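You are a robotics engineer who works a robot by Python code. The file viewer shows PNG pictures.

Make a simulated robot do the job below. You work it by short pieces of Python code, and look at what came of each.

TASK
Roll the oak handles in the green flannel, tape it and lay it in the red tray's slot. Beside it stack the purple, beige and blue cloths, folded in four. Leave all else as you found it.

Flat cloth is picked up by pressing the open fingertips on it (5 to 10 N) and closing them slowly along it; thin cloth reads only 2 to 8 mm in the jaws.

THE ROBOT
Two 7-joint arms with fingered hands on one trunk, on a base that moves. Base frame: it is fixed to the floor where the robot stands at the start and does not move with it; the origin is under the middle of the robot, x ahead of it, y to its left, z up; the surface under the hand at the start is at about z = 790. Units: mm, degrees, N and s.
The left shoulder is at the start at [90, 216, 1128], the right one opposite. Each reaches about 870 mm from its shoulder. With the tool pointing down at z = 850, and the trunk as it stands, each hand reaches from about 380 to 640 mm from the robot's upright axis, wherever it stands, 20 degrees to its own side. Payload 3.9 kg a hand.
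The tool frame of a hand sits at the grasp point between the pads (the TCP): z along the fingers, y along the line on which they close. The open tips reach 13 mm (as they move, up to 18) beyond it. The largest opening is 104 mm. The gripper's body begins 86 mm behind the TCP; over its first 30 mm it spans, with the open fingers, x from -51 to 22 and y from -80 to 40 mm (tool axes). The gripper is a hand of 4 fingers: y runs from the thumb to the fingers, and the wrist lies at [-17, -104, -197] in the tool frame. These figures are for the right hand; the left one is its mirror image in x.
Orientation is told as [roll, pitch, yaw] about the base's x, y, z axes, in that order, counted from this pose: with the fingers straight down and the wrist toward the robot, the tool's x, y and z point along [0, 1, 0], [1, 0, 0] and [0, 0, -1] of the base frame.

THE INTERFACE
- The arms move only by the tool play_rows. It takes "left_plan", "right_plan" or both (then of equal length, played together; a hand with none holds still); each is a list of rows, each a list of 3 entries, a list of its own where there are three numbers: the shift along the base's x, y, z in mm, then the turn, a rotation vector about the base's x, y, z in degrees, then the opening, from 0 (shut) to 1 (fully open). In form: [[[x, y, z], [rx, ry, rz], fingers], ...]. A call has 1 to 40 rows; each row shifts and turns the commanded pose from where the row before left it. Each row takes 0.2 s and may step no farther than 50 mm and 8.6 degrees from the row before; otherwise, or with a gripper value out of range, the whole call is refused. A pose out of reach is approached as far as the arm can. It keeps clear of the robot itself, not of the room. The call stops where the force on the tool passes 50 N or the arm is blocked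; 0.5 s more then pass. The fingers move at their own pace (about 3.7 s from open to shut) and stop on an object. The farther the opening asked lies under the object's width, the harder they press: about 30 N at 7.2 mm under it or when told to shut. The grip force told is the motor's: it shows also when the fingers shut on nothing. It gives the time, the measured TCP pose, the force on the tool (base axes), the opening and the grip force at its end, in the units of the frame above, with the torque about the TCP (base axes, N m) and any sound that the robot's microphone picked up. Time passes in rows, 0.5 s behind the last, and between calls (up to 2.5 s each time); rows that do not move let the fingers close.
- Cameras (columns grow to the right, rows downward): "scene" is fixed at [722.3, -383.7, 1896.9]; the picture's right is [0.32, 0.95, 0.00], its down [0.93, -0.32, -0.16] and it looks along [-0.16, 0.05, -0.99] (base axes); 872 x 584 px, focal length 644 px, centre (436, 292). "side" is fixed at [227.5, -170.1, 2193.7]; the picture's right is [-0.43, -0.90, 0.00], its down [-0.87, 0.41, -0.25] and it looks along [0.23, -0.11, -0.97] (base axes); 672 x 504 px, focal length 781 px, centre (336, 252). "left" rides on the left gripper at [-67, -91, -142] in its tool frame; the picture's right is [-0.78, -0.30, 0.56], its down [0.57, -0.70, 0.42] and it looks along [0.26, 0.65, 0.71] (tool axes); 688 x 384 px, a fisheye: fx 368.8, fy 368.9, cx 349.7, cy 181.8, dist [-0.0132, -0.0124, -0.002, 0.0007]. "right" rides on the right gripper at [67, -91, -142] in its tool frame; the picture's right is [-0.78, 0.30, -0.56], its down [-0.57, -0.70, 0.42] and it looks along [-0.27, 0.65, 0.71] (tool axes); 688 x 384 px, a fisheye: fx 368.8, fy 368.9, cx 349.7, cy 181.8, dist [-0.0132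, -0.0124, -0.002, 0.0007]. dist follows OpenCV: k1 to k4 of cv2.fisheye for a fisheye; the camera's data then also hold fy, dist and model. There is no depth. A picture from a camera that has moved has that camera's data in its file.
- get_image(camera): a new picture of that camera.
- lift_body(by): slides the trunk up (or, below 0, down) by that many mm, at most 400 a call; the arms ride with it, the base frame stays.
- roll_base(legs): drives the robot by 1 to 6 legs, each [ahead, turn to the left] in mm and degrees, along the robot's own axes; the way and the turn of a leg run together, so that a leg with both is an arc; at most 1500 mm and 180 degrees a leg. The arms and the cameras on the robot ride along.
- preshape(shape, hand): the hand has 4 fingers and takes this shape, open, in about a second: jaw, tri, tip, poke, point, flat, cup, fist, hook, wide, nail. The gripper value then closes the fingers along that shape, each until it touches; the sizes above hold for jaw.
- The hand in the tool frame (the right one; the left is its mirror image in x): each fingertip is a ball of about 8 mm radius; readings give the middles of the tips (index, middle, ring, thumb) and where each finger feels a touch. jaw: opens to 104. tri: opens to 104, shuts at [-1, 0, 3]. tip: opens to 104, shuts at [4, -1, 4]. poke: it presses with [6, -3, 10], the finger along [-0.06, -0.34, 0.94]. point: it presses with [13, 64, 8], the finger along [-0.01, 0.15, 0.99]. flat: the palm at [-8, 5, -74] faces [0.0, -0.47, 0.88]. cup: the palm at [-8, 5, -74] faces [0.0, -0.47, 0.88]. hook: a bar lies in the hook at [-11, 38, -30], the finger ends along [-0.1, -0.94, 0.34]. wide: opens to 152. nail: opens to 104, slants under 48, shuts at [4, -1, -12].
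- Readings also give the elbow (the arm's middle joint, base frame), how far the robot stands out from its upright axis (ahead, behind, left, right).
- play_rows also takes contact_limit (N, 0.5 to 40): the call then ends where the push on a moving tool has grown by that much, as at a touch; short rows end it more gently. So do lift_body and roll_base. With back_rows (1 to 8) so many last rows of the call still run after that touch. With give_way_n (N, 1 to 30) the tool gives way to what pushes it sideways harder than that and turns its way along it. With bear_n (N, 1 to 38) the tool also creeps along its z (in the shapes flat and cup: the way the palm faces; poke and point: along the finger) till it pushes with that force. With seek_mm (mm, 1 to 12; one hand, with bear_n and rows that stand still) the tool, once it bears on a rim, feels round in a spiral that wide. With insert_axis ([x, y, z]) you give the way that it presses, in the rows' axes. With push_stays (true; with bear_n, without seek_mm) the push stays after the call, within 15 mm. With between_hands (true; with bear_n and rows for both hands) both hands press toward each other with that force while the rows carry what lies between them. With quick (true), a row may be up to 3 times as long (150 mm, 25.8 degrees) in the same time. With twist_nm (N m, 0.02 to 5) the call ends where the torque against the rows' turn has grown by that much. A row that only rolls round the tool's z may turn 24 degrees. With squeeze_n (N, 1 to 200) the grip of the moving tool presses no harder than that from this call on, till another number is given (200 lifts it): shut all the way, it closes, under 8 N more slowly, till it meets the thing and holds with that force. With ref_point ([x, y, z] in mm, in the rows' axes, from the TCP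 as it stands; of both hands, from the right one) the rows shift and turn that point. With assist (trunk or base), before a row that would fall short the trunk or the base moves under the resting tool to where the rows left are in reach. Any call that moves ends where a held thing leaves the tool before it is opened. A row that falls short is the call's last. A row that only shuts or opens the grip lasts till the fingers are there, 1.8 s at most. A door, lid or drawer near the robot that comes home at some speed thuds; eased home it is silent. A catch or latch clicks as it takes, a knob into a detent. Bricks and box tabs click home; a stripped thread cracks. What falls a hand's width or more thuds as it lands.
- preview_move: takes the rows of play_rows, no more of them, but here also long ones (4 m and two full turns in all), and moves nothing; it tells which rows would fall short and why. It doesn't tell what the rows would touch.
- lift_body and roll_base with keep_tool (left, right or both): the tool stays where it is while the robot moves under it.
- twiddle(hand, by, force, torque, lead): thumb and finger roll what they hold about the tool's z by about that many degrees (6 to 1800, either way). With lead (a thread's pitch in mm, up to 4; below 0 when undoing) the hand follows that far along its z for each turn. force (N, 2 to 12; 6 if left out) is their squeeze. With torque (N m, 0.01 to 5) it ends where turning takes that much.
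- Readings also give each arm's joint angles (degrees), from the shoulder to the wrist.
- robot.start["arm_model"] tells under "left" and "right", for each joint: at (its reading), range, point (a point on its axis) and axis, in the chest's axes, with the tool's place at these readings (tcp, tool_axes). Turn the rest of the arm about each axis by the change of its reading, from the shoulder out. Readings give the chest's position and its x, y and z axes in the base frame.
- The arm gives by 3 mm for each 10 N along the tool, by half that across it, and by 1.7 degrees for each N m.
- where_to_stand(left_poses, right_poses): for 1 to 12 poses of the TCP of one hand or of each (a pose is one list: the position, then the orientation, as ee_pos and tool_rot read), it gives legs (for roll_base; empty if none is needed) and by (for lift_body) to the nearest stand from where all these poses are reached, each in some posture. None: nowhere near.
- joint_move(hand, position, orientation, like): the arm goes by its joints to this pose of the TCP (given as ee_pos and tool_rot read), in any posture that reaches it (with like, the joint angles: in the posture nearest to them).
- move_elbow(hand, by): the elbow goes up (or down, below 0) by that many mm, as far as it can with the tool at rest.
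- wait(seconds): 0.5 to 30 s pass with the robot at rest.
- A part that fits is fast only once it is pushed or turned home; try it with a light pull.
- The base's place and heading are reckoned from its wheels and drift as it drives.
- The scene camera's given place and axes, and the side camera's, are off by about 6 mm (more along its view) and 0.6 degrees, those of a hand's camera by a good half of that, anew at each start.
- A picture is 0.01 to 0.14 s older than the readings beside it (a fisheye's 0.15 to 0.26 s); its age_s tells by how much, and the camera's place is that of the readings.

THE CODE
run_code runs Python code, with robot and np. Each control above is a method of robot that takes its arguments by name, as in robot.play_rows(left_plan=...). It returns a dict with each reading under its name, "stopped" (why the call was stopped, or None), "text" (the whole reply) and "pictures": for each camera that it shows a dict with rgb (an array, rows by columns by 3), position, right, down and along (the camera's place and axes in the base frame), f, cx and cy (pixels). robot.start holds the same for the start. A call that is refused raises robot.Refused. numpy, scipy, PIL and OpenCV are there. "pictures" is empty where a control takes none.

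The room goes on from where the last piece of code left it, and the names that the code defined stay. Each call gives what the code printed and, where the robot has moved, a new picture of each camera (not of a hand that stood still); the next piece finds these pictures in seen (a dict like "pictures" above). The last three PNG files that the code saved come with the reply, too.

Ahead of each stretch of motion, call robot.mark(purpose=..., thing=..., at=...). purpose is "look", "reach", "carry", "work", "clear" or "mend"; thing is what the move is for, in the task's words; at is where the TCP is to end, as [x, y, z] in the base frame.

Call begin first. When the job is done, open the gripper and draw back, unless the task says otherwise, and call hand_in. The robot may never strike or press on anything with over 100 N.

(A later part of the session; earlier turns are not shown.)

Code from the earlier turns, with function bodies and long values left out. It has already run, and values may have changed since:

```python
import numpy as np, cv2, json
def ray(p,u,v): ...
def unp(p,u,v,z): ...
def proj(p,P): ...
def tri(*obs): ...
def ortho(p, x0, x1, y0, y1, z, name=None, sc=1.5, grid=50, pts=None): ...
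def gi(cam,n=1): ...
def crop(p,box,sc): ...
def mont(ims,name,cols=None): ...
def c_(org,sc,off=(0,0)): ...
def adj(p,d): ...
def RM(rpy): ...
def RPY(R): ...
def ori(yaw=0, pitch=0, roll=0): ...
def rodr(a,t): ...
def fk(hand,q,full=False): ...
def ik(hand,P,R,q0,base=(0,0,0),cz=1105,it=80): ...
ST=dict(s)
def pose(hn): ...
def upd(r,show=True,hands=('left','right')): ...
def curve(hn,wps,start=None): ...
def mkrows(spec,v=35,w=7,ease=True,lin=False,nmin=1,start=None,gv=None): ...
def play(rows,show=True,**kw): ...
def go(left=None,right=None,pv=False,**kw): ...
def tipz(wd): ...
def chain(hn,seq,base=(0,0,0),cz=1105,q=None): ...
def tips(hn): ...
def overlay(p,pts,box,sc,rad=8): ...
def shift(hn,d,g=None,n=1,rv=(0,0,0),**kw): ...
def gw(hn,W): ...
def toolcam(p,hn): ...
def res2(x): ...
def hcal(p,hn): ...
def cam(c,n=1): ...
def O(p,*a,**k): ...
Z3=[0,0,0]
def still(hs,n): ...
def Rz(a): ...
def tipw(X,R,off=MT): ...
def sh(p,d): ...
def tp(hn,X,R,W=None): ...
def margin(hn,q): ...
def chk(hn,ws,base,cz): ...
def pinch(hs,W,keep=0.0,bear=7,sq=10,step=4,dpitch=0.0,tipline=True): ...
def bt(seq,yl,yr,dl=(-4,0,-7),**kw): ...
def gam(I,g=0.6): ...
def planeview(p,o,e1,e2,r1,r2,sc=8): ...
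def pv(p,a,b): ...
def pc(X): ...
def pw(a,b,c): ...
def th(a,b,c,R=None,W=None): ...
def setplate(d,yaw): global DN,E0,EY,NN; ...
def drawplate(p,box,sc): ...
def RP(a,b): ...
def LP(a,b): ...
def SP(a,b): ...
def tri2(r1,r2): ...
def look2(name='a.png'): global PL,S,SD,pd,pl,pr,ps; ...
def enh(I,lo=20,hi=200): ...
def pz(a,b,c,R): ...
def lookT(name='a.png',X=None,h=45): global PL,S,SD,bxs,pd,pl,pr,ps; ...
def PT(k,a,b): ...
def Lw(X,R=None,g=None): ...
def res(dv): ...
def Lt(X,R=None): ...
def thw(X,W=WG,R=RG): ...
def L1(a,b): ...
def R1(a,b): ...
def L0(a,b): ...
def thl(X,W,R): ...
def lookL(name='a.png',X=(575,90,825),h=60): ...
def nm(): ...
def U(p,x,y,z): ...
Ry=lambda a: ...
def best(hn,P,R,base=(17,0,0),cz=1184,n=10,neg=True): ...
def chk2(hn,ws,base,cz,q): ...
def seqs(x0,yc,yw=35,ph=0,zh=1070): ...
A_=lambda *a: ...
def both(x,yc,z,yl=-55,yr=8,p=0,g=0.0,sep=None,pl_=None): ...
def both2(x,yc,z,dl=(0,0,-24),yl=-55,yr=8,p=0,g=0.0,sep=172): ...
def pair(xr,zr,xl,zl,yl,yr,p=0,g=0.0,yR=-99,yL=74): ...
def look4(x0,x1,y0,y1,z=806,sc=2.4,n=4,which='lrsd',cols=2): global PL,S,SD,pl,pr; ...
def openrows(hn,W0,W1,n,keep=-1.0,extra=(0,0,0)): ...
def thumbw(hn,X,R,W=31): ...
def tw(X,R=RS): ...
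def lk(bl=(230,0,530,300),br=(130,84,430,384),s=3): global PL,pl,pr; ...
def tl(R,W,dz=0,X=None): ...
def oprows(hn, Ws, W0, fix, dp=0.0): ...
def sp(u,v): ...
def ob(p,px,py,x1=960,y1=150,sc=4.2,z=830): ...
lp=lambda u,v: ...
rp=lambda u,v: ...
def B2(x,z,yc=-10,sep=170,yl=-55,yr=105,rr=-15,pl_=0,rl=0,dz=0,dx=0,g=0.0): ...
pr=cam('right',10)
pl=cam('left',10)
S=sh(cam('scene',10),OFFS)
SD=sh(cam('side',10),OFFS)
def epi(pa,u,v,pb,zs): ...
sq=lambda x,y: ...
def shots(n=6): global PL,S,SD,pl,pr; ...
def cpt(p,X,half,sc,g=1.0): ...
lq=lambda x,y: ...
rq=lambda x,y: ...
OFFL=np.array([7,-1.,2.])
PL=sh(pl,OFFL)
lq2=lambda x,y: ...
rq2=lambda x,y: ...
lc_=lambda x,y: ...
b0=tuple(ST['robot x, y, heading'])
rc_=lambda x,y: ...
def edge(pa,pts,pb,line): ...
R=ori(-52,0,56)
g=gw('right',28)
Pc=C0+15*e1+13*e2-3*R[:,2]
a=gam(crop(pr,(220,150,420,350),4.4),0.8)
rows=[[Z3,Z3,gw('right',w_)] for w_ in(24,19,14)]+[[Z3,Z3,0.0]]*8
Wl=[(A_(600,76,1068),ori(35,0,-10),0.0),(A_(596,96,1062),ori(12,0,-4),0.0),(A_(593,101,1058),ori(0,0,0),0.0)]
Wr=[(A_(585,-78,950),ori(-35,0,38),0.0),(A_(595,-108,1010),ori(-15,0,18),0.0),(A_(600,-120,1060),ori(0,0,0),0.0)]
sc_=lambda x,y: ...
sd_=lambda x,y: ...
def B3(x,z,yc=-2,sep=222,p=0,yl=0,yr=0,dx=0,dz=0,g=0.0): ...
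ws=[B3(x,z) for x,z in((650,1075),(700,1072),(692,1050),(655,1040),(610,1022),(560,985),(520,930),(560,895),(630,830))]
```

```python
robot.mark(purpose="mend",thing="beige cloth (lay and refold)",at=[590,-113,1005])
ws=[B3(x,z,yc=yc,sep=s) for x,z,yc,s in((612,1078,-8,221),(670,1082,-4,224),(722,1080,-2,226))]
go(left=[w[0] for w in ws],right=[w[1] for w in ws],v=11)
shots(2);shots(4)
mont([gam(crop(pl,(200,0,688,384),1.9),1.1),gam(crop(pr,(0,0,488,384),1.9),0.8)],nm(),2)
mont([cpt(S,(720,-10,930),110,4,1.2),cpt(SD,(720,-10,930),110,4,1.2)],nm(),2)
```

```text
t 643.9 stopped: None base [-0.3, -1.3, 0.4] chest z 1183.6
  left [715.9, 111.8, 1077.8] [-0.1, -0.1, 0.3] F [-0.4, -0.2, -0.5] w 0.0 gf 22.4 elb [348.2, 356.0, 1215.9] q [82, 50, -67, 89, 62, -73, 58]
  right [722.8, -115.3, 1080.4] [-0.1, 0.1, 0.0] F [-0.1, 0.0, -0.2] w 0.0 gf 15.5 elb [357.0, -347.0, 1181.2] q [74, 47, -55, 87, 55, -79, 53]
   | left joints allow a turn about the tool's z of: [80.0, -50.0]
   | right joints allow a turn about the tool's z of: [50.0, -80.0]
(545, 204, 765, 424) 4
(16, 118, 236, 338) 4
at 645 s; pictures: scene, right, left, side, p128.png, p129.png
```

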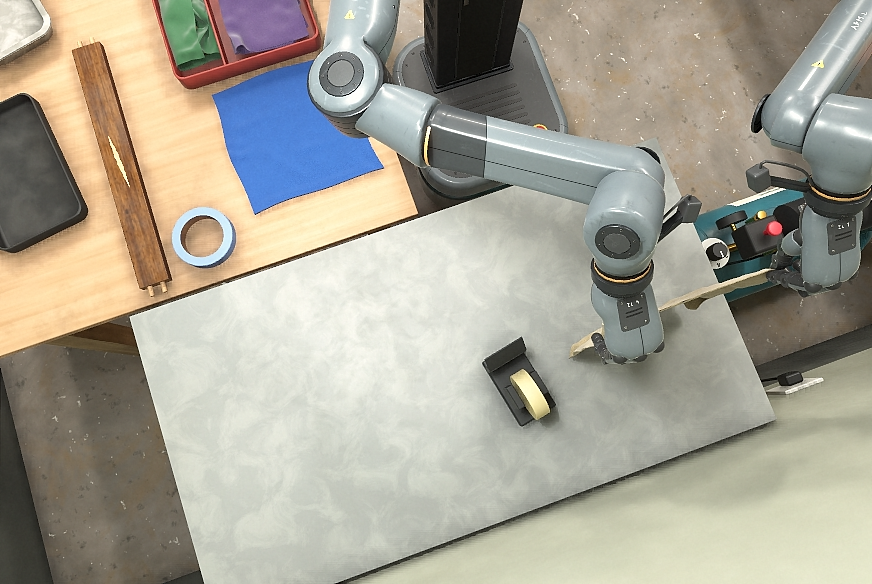

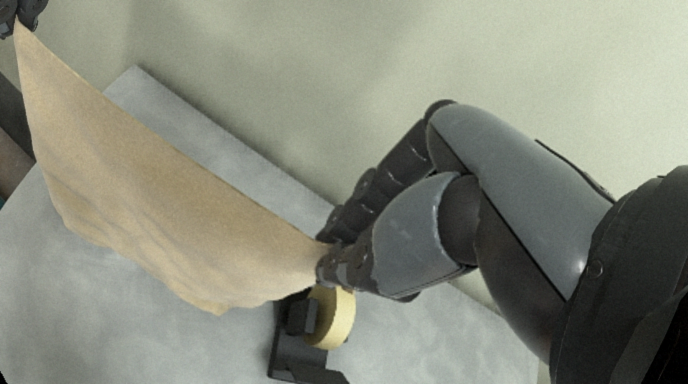

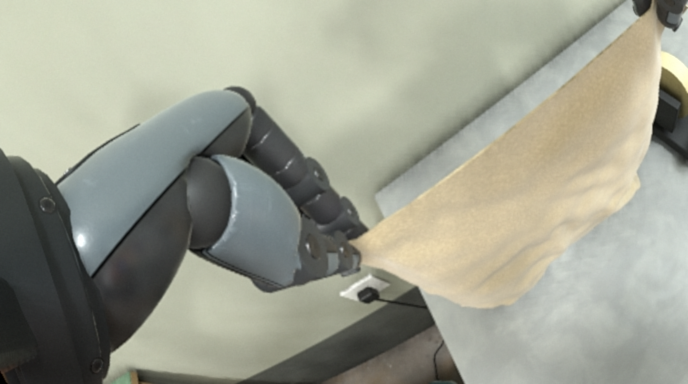

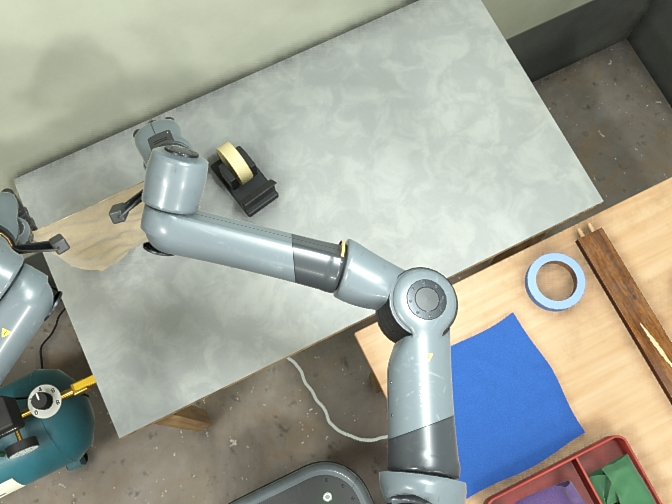

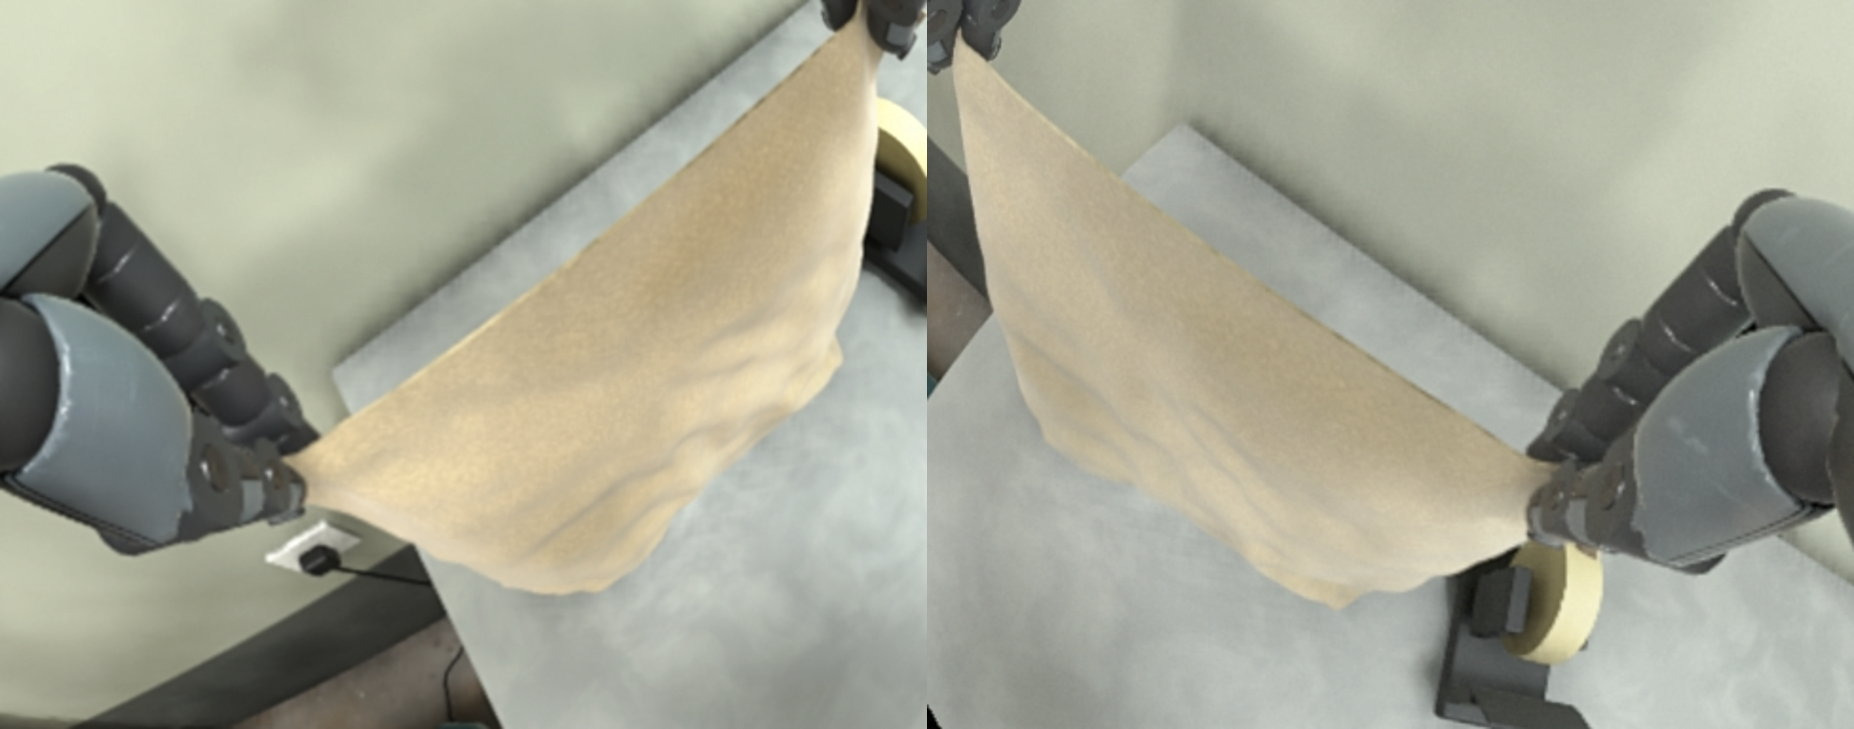

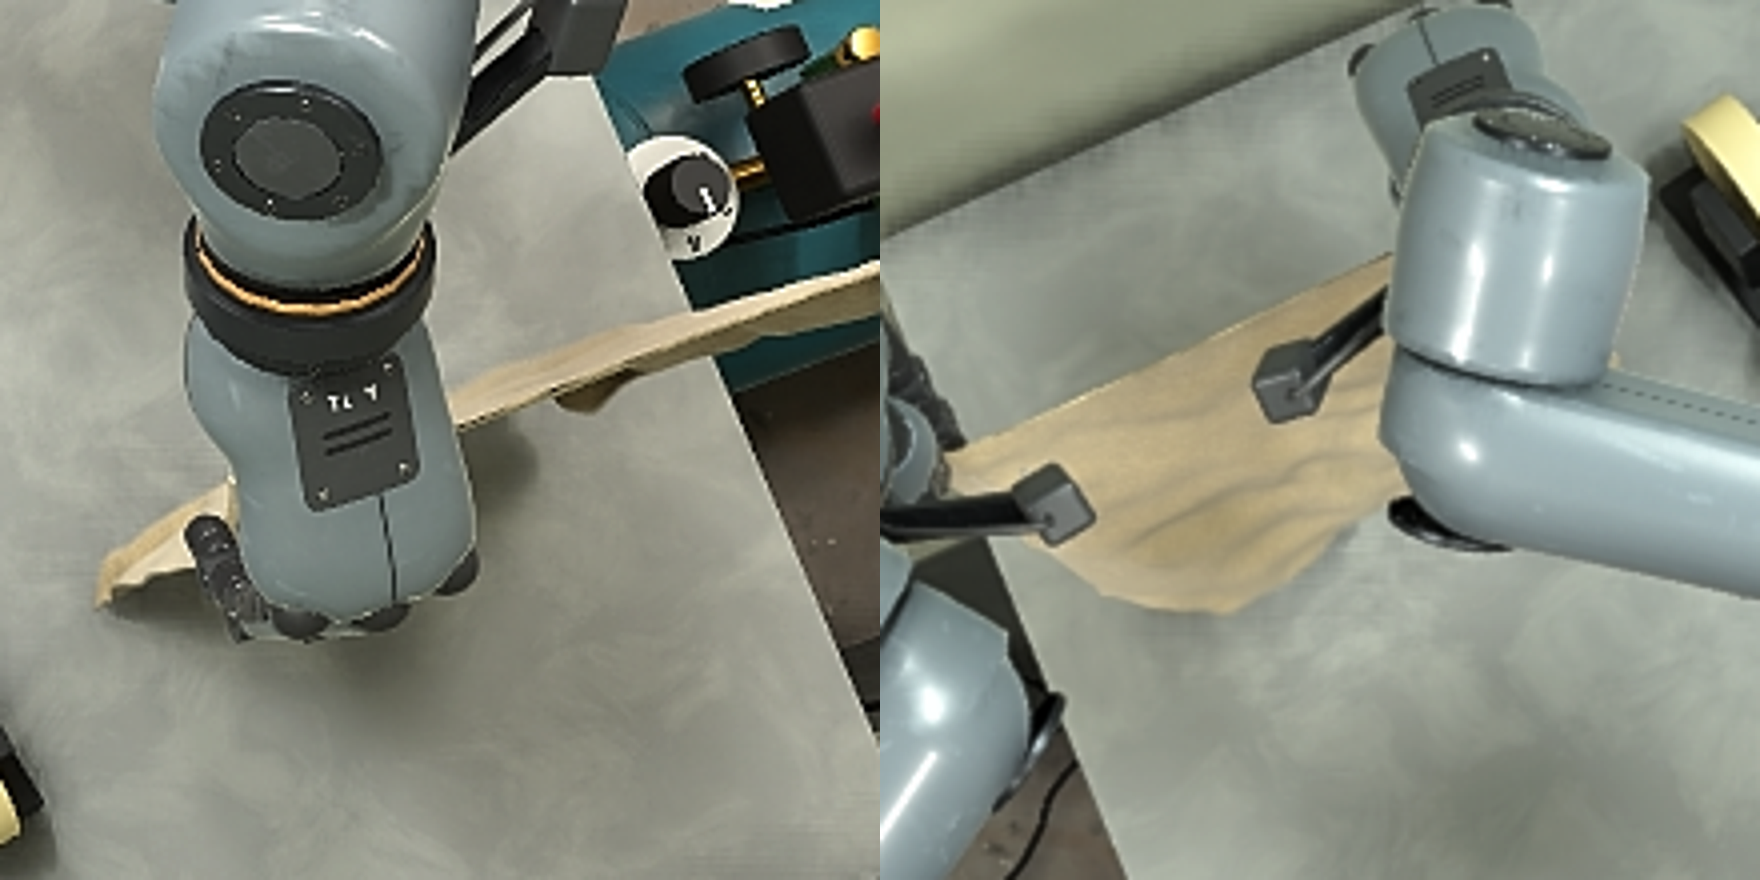

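```python
ws=[B3(x,z,sep=225) for x,z in((716,1056),(688,1048),(648,1037),(600,1012),(565,980))]
go(left=[w[0] for w in ws],right=[w[1] for w in ws],v=11)
look4(480,780,-170,170,z=806,sc=2.5,n=4,which='sd')
mont([gam(crop(pl,(200,0,688,384),1.9),1.1),gam(crop(pr,(0,0,488,384),1.9),0.8)],nm(),2)
```

```text
t 649.8 stopped: None base [-0.3, -1.3, 0.4] chest z 1183.9
  left [556.8, 111.7, 977.9] [0.1, 0.3, -0.3] F [-0.2, -0.3, -0.2] w 0.0 gf 22.0 elb [284.0, 437.0, 1177.8] q [65, 66, -69, 128, 46, -76, 80]
  right [564.4, -114.1, 979.7] [-0.2, 0.2, -0.2] F [-0.1, 0.0, -0.1] w 0.0 gf 15.3 elb [284.0, -430.0, 1130.9] q [53, 62, -56, 126, 42, -82, 74]
   | left joints allow a turn about the tool's z of: [230.0, -100.0]
   | right joints allow a turn about the tool's z of: [100.0, -230.0]
at 650 s; pictures: scene, right, left, side, p130.png, p131.png
```

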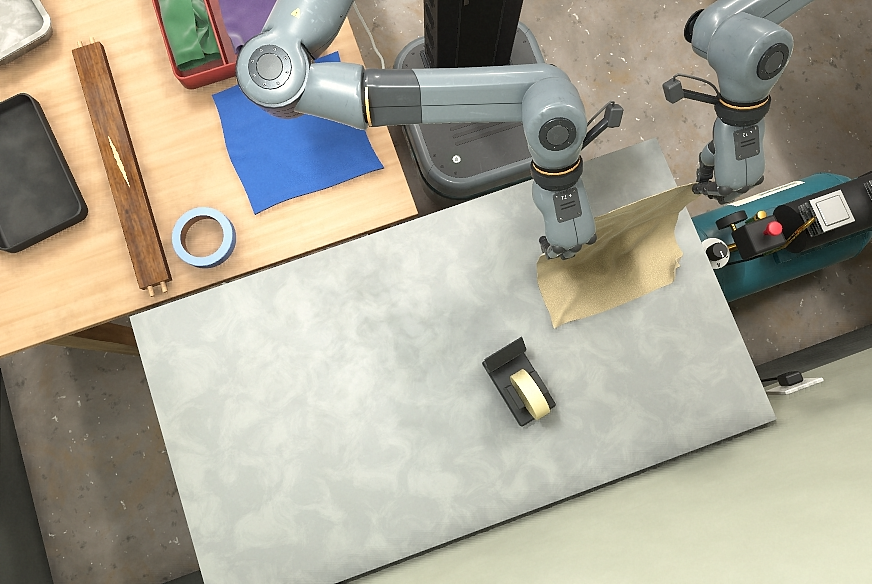

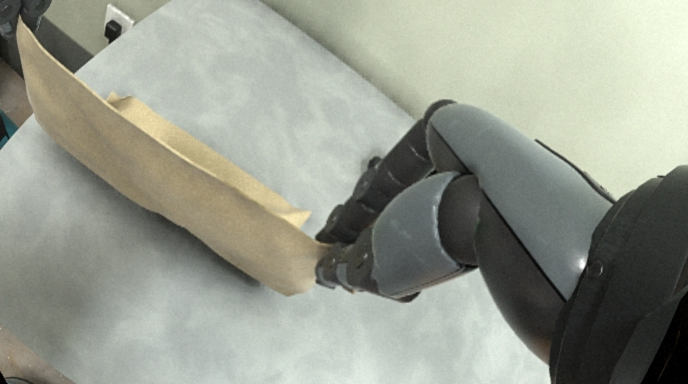

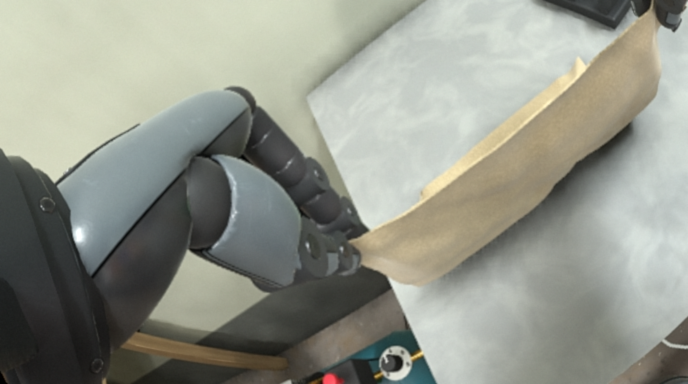

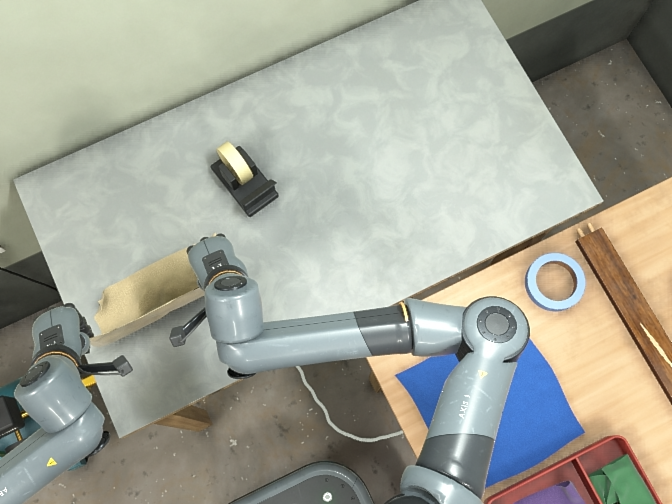

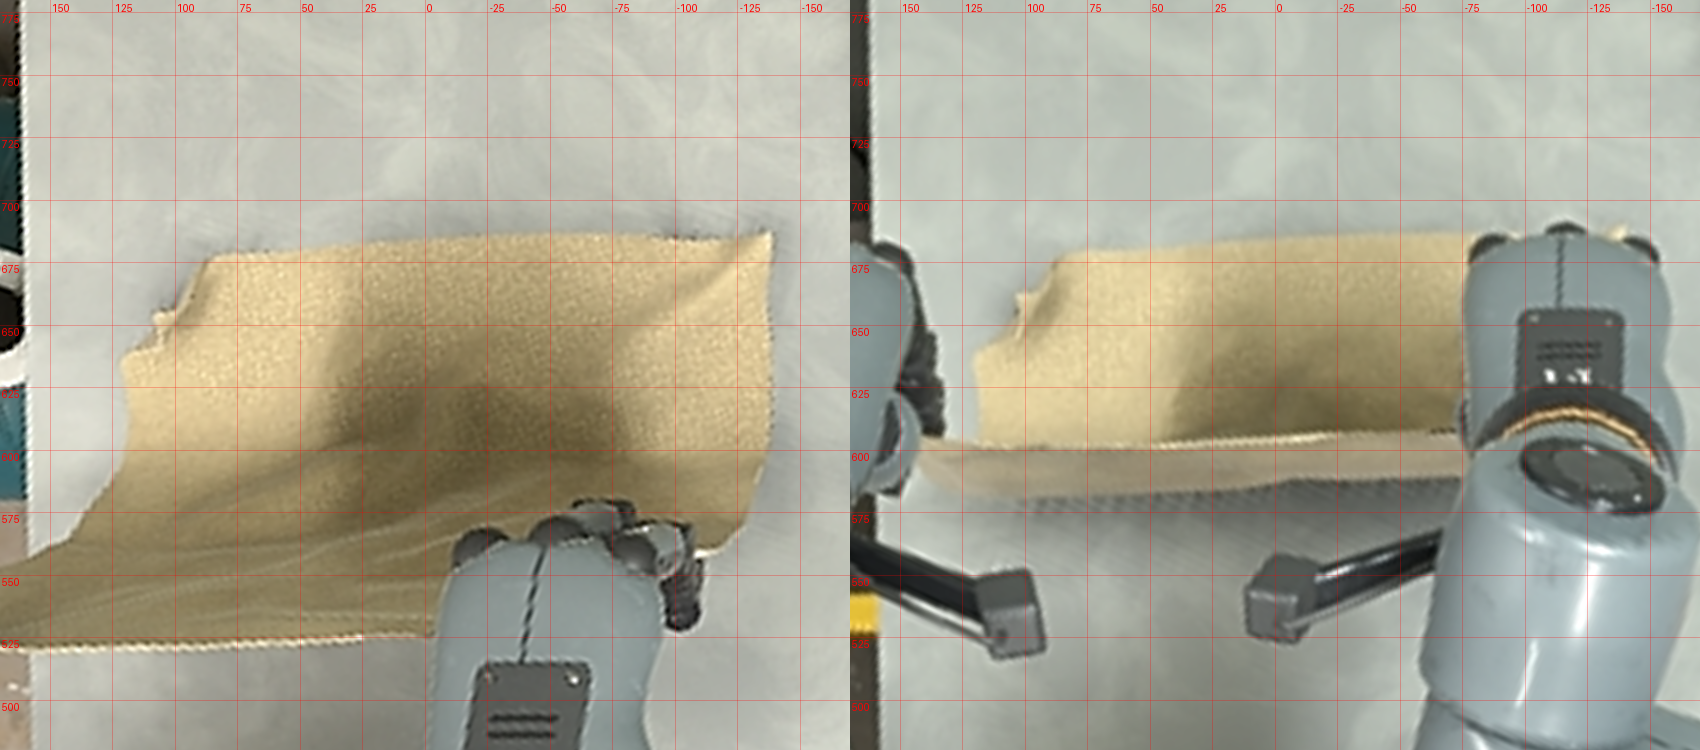

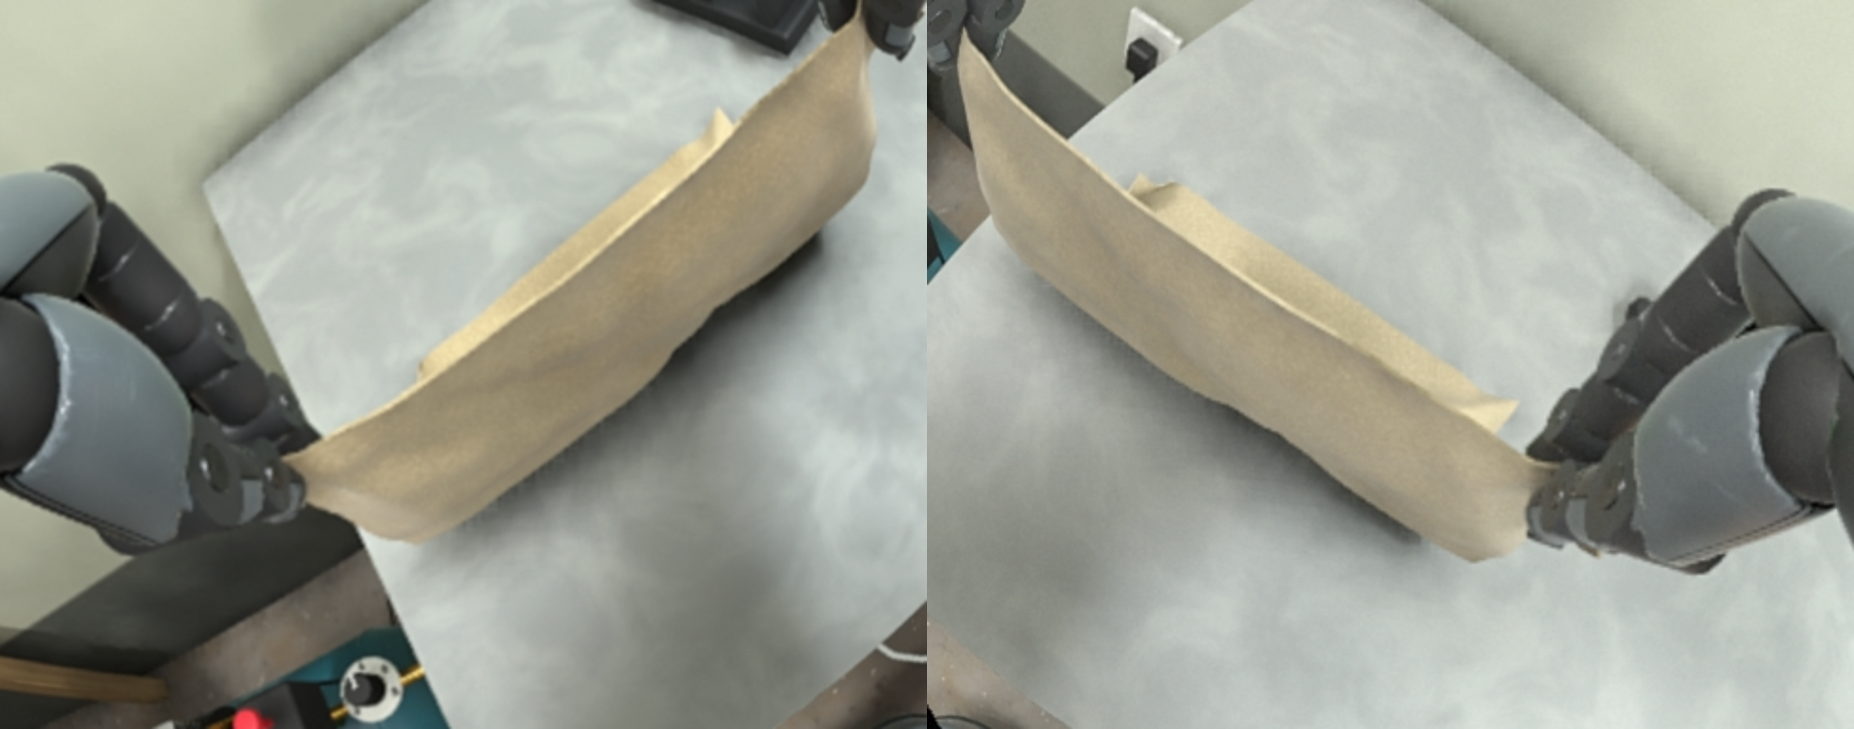

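```python
def ob2(p,px,py,x1,y1,sc,z=806):
    u,v=proj(p,np.array([x1-py/sc,y1-px/sc,z]))[:2];return (p,u,v)
print(tri(ob2(S,156,313,780,170,2.5),ob2(SD,166,293,780,170,2.5),(pr,215/1.9,175/1.9)))
ws=[B3(x,z,sep=225,yc=-4) for x,z in((545,950),(543,925))]
go(left=[w[0] for w in ws],right=[w[1] for w in ws],v=10)
shots(10)
mont([gam(O(S,600,720,30,150,806,sc=7,grid=25),1.3),gam(O(SD,600,720,30,150,806,sc=7,grid=25),1.3)],nm(),2)
mont([gam(crop(pl,(300,60,600,300),3),1.2),gam(crop(pr,(20,0,320,240),3),1.0)],nm(),2)
```

```text
(array([656.5,  98.6, 826.5]), [0.4, 0.9, 1.1])
t 651.9 stopped: None base [-0.3, -1.3, 0.4] chest z 1182.8
  left [536.4, 109.8, 922.9] [-0.1, -0.2, -0.2] F [-0.2, -0.2, -0.3] w 0.0 gf 21.5 elb [276.9, 439.9, 1152.9] q [60, 65, -75, 129, 36, -73, 86]
  right [543.1, -116.6, 924.1] [0.3, -0.1, 0.2] F [-0.2, -0.2, 0.0] w 0.0 gf 14.8 elb [265.9, -439.9, 1111.0] q [47, 63, -61, 128, 33, -78, 78]
   | left joints allow a turn about the tool's z of: [240.0, -90.0]
   | right joints allow a turn about the tool's z of: [90.0, -240.0]
at 652 s; pictures: scene, right, left, side, p132.png, p133.png
```

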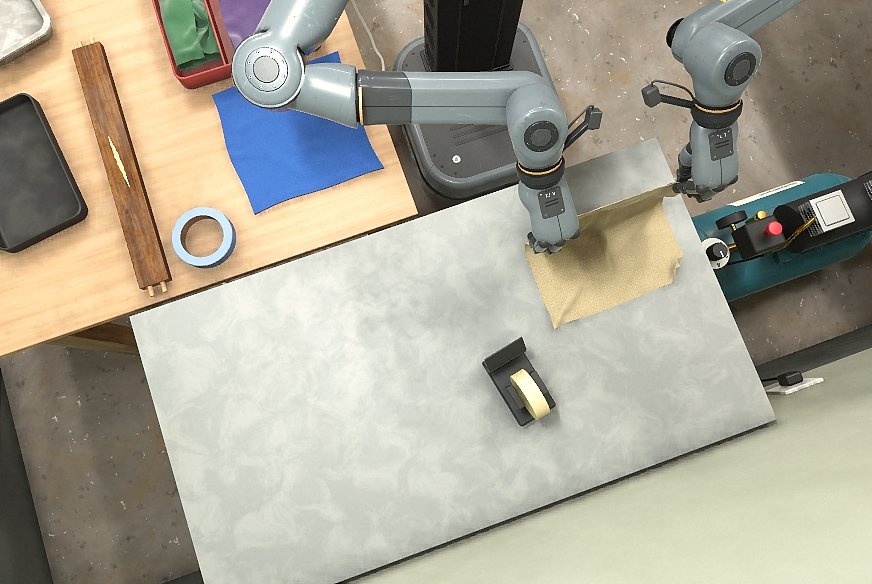

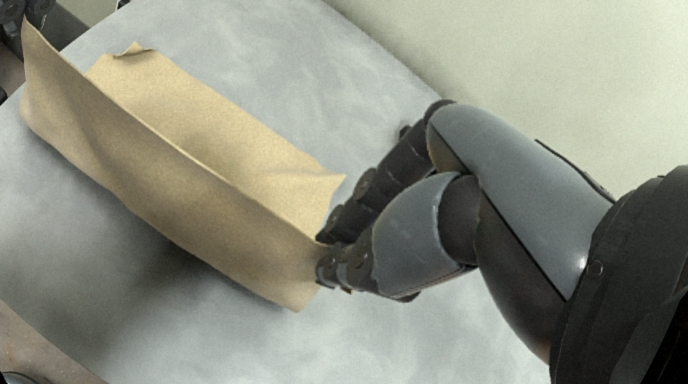

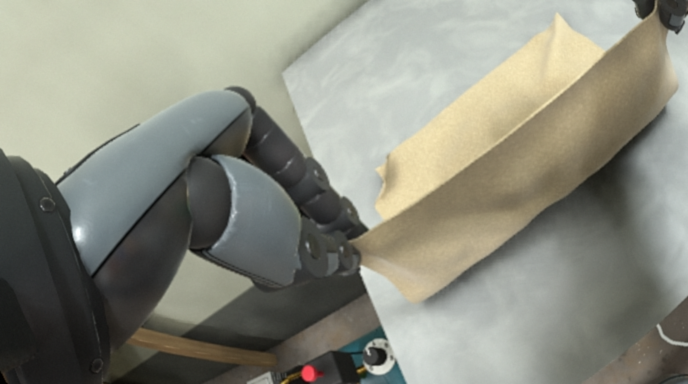

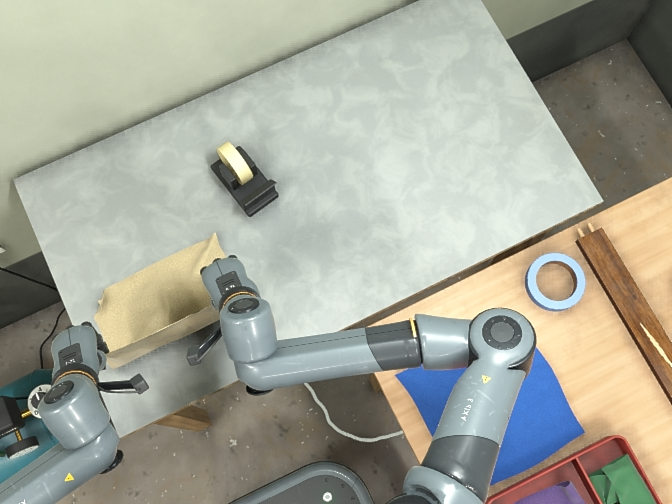

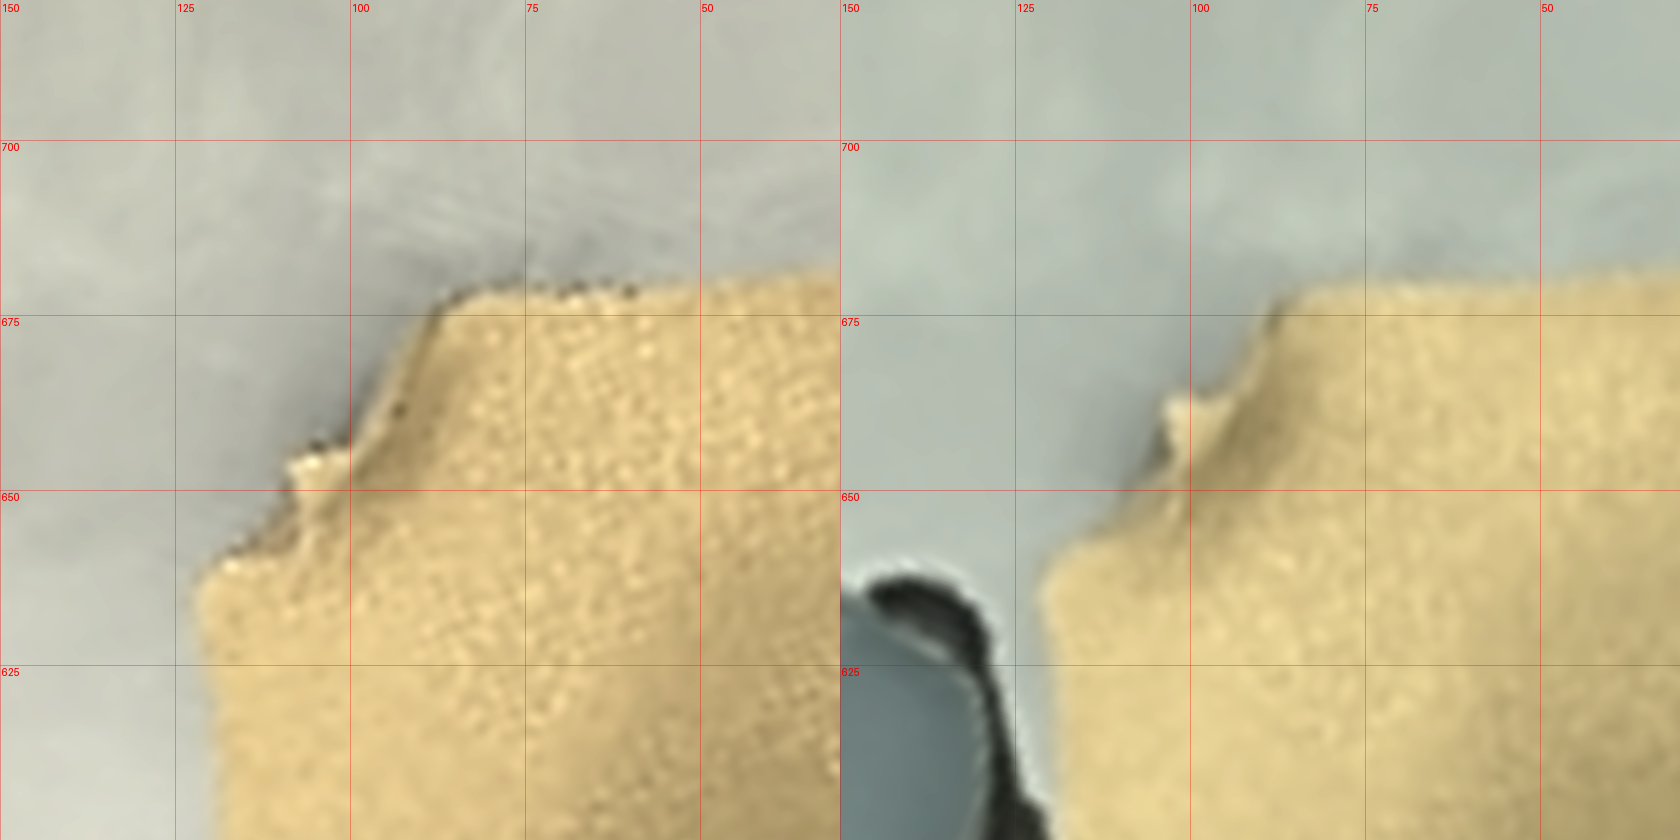

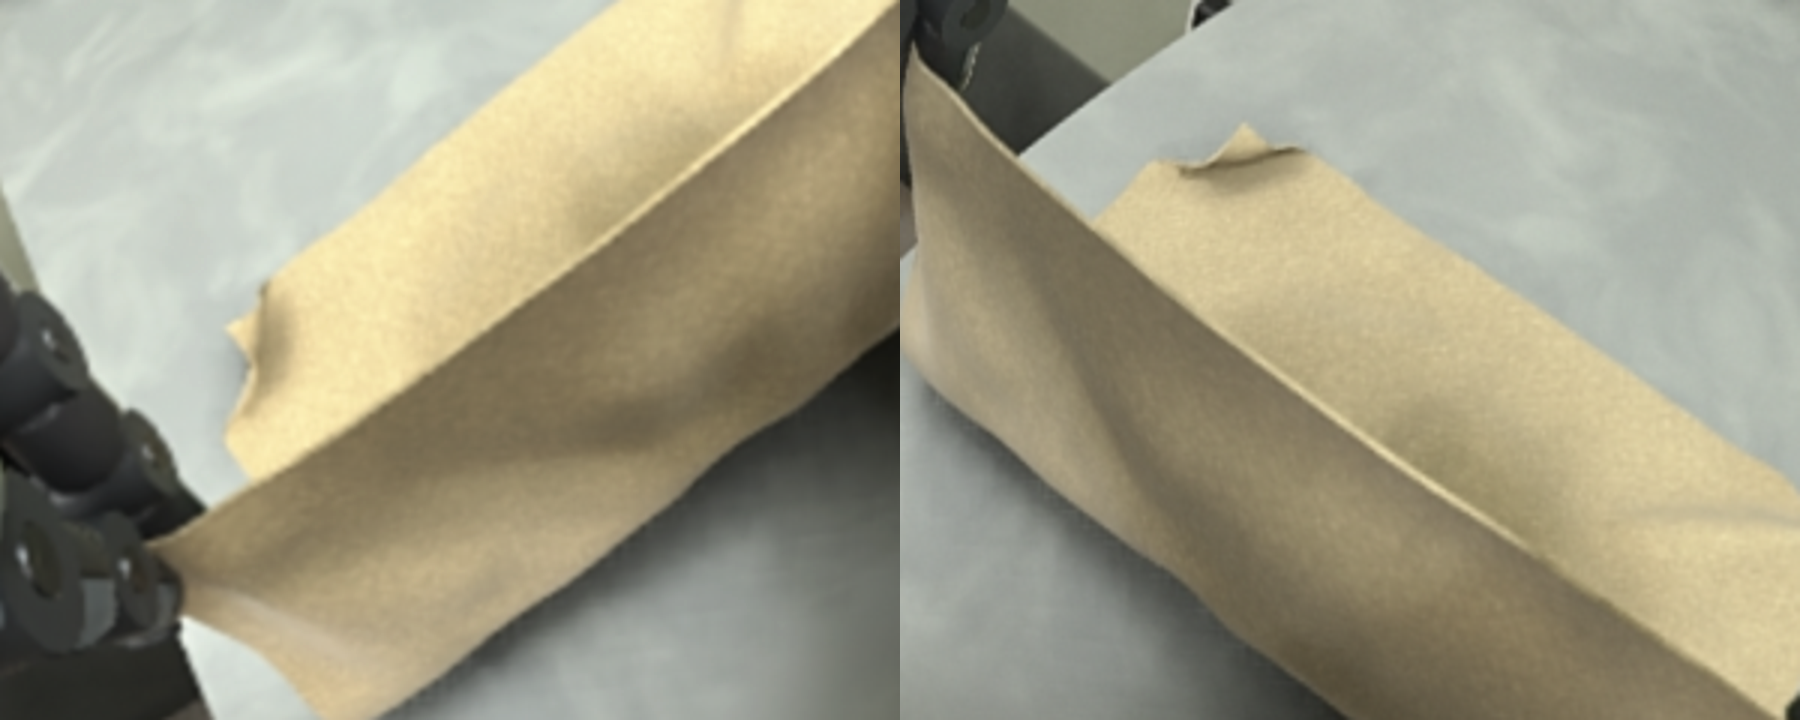

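```python
robot.mark(purpose="work",thing="beige cloth (first fold)",at=[668,-121,832])
ws=[B3(x,z,sep=225,yc=yc,p=p,dx=dx) for x,z,yc,p,dx in((570,915,-5,5,-2),(610,890,-7,12,-4),(645,858,-8,20,-6))]
wf=B3(668,831,sep=225,yc=-9,p=25,dx=-7)
go(left=[w[0] for w in ws+[wf]],right=[w[1] for w in ws+[wf]],pv=True)
go(left=[w[0] for w in ws],right=[w[1] for w in ws],v=10,w=4)
look4(480,780,-170,170,z=806,sc=2.5,n=4)
```

```text
7 rows: every row is in reach
left fingertips at the last pose, as now bent (base frame): [[654.0, 97.0, 825.0], [655.0, 115.0, 824.0], [654.0, 133.0, 829.0], [648.0, 107.0, 829.0]]
right fingertips at the last pose, as now bent (base frame): [[670.0, -115.0, 825.0], [668.0, -133.0, 826.0], [668.0, -151.0, 832.0], [658.0, -122.0, 832.0]]
t 655.2 stopped: None base [-0.3, -1.3, 0.4] chest z 1182.5
  left [631.4, 104.4, 856.0] [0.3, 20.0, 0.3] F [0.0, -0.2, -0.1] w 0.0 gf 21.8 elb [342.0, 353.0, 1132.0] q [67, 44, -75, 88, 64, -70, 61]
  right [645.1, -121.1, 858.5] [-0.2, 19.7, 0.0] F [-0.1, 0.0, 0.3] w 0.0 gf 15.3 elb [336.0, -352.9, 1101.8] q [59, 44, -64, 86, 58, -75, 55]
   | left joints allow a turn about the tool's z of: [80.0, -50.0]
   | right joints allow a turn about the tool's z of: [50.0, -80.0]
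at 655 s; pictures: scene, right, left, side, p134.png
```

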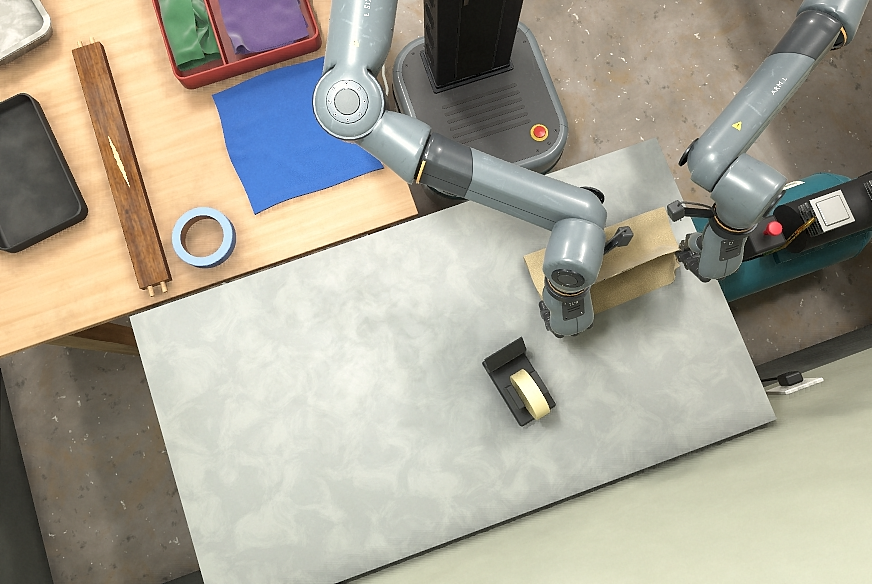

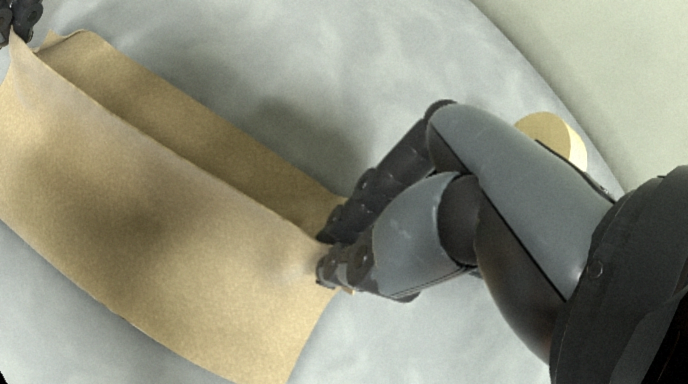

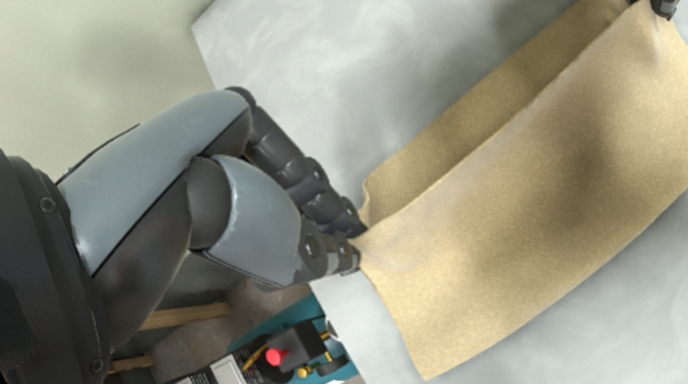

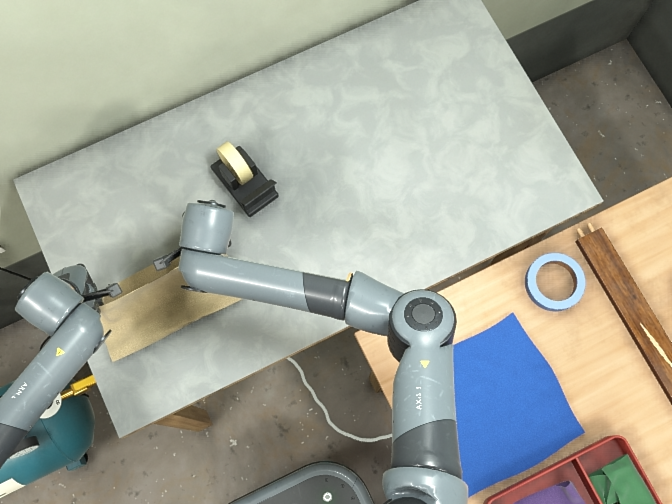

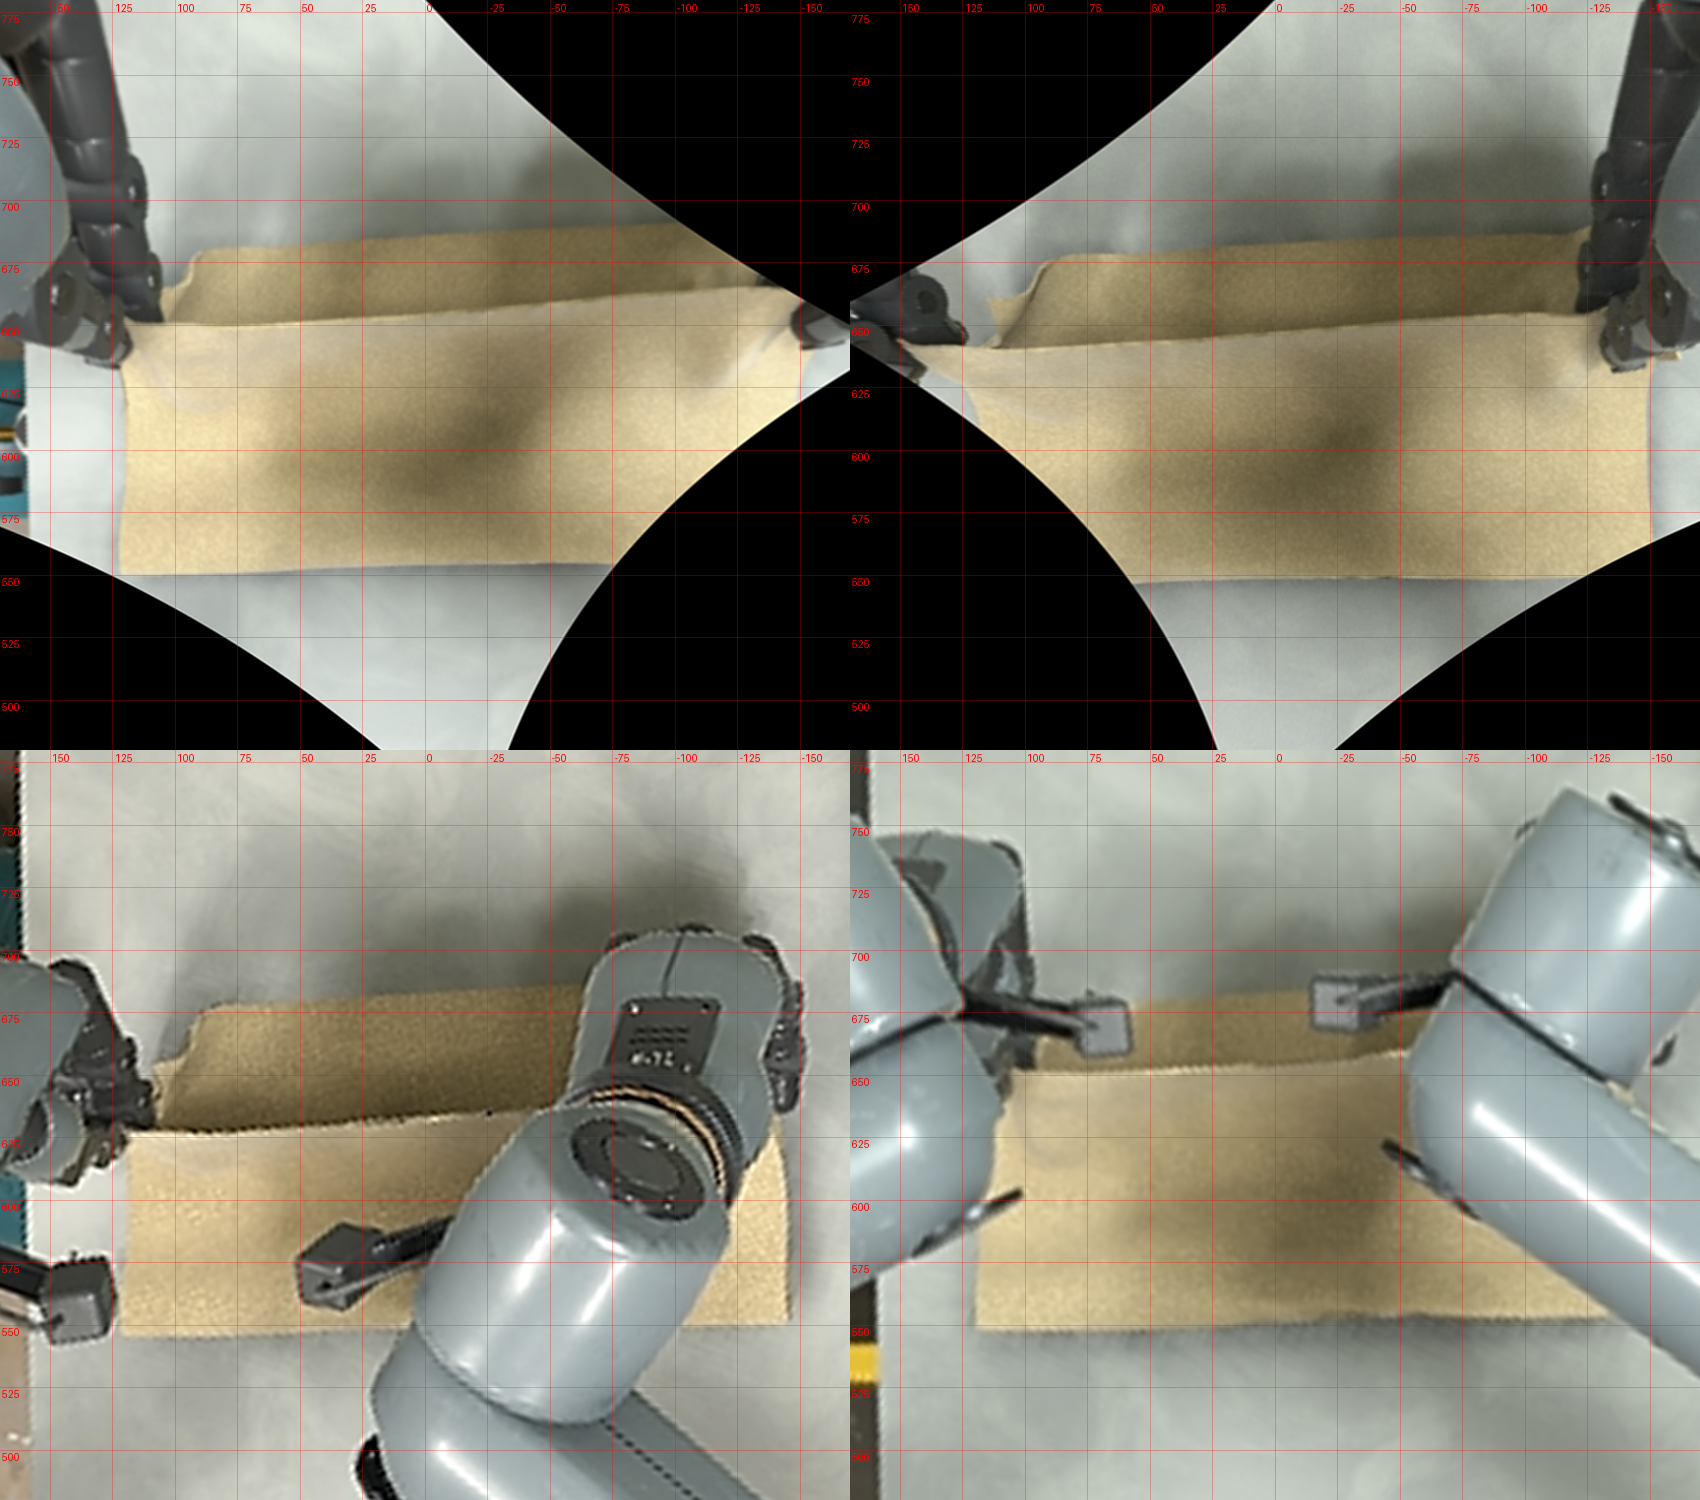

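```python
import inspect
print(wf)
print(pose('left'),pose('right'))
look4(500,760,-190,170,z=806)
```

```text
((array([654. , 104.5, 829. ]), array([[ 0.        ,  0.90630779, -0.42261826],
       [ 1.        ,  0.        ,  0.        ],
       [ 0.        , -0.42261826, -0.90630779]]), 0.0), (array([ 668. , -121.5,  831. ]), array([[ 0.        ,  0.90630779, -0.42261826],
       [ 1.        ,  0.        ,  0.        ],
       [ 0.        , -0.42261826, -0.90630779]]), 0.0))
(array([631.4, 104.4, 856. ]), array([[-0.00344511,  0.93967974, -0.34203818],
       [ 0.99998196,  0.0049202 ,  0.00344511],
       [ 0.0049202 , -0.34202014, -0.93967974]])) (array([ 645.1, -121.1,  858.5]), array([[-1.17668204e-03,  9.41470545e-01, -3.37093205e-01],
       [ 9.99993908e-01,  1.08420217e-19, -3.49065142e-03],
       [-3.28634549e-03, -3.37095258e-01, -9.41464809e-01]]))
at 655 s; pictures: p135.png
```

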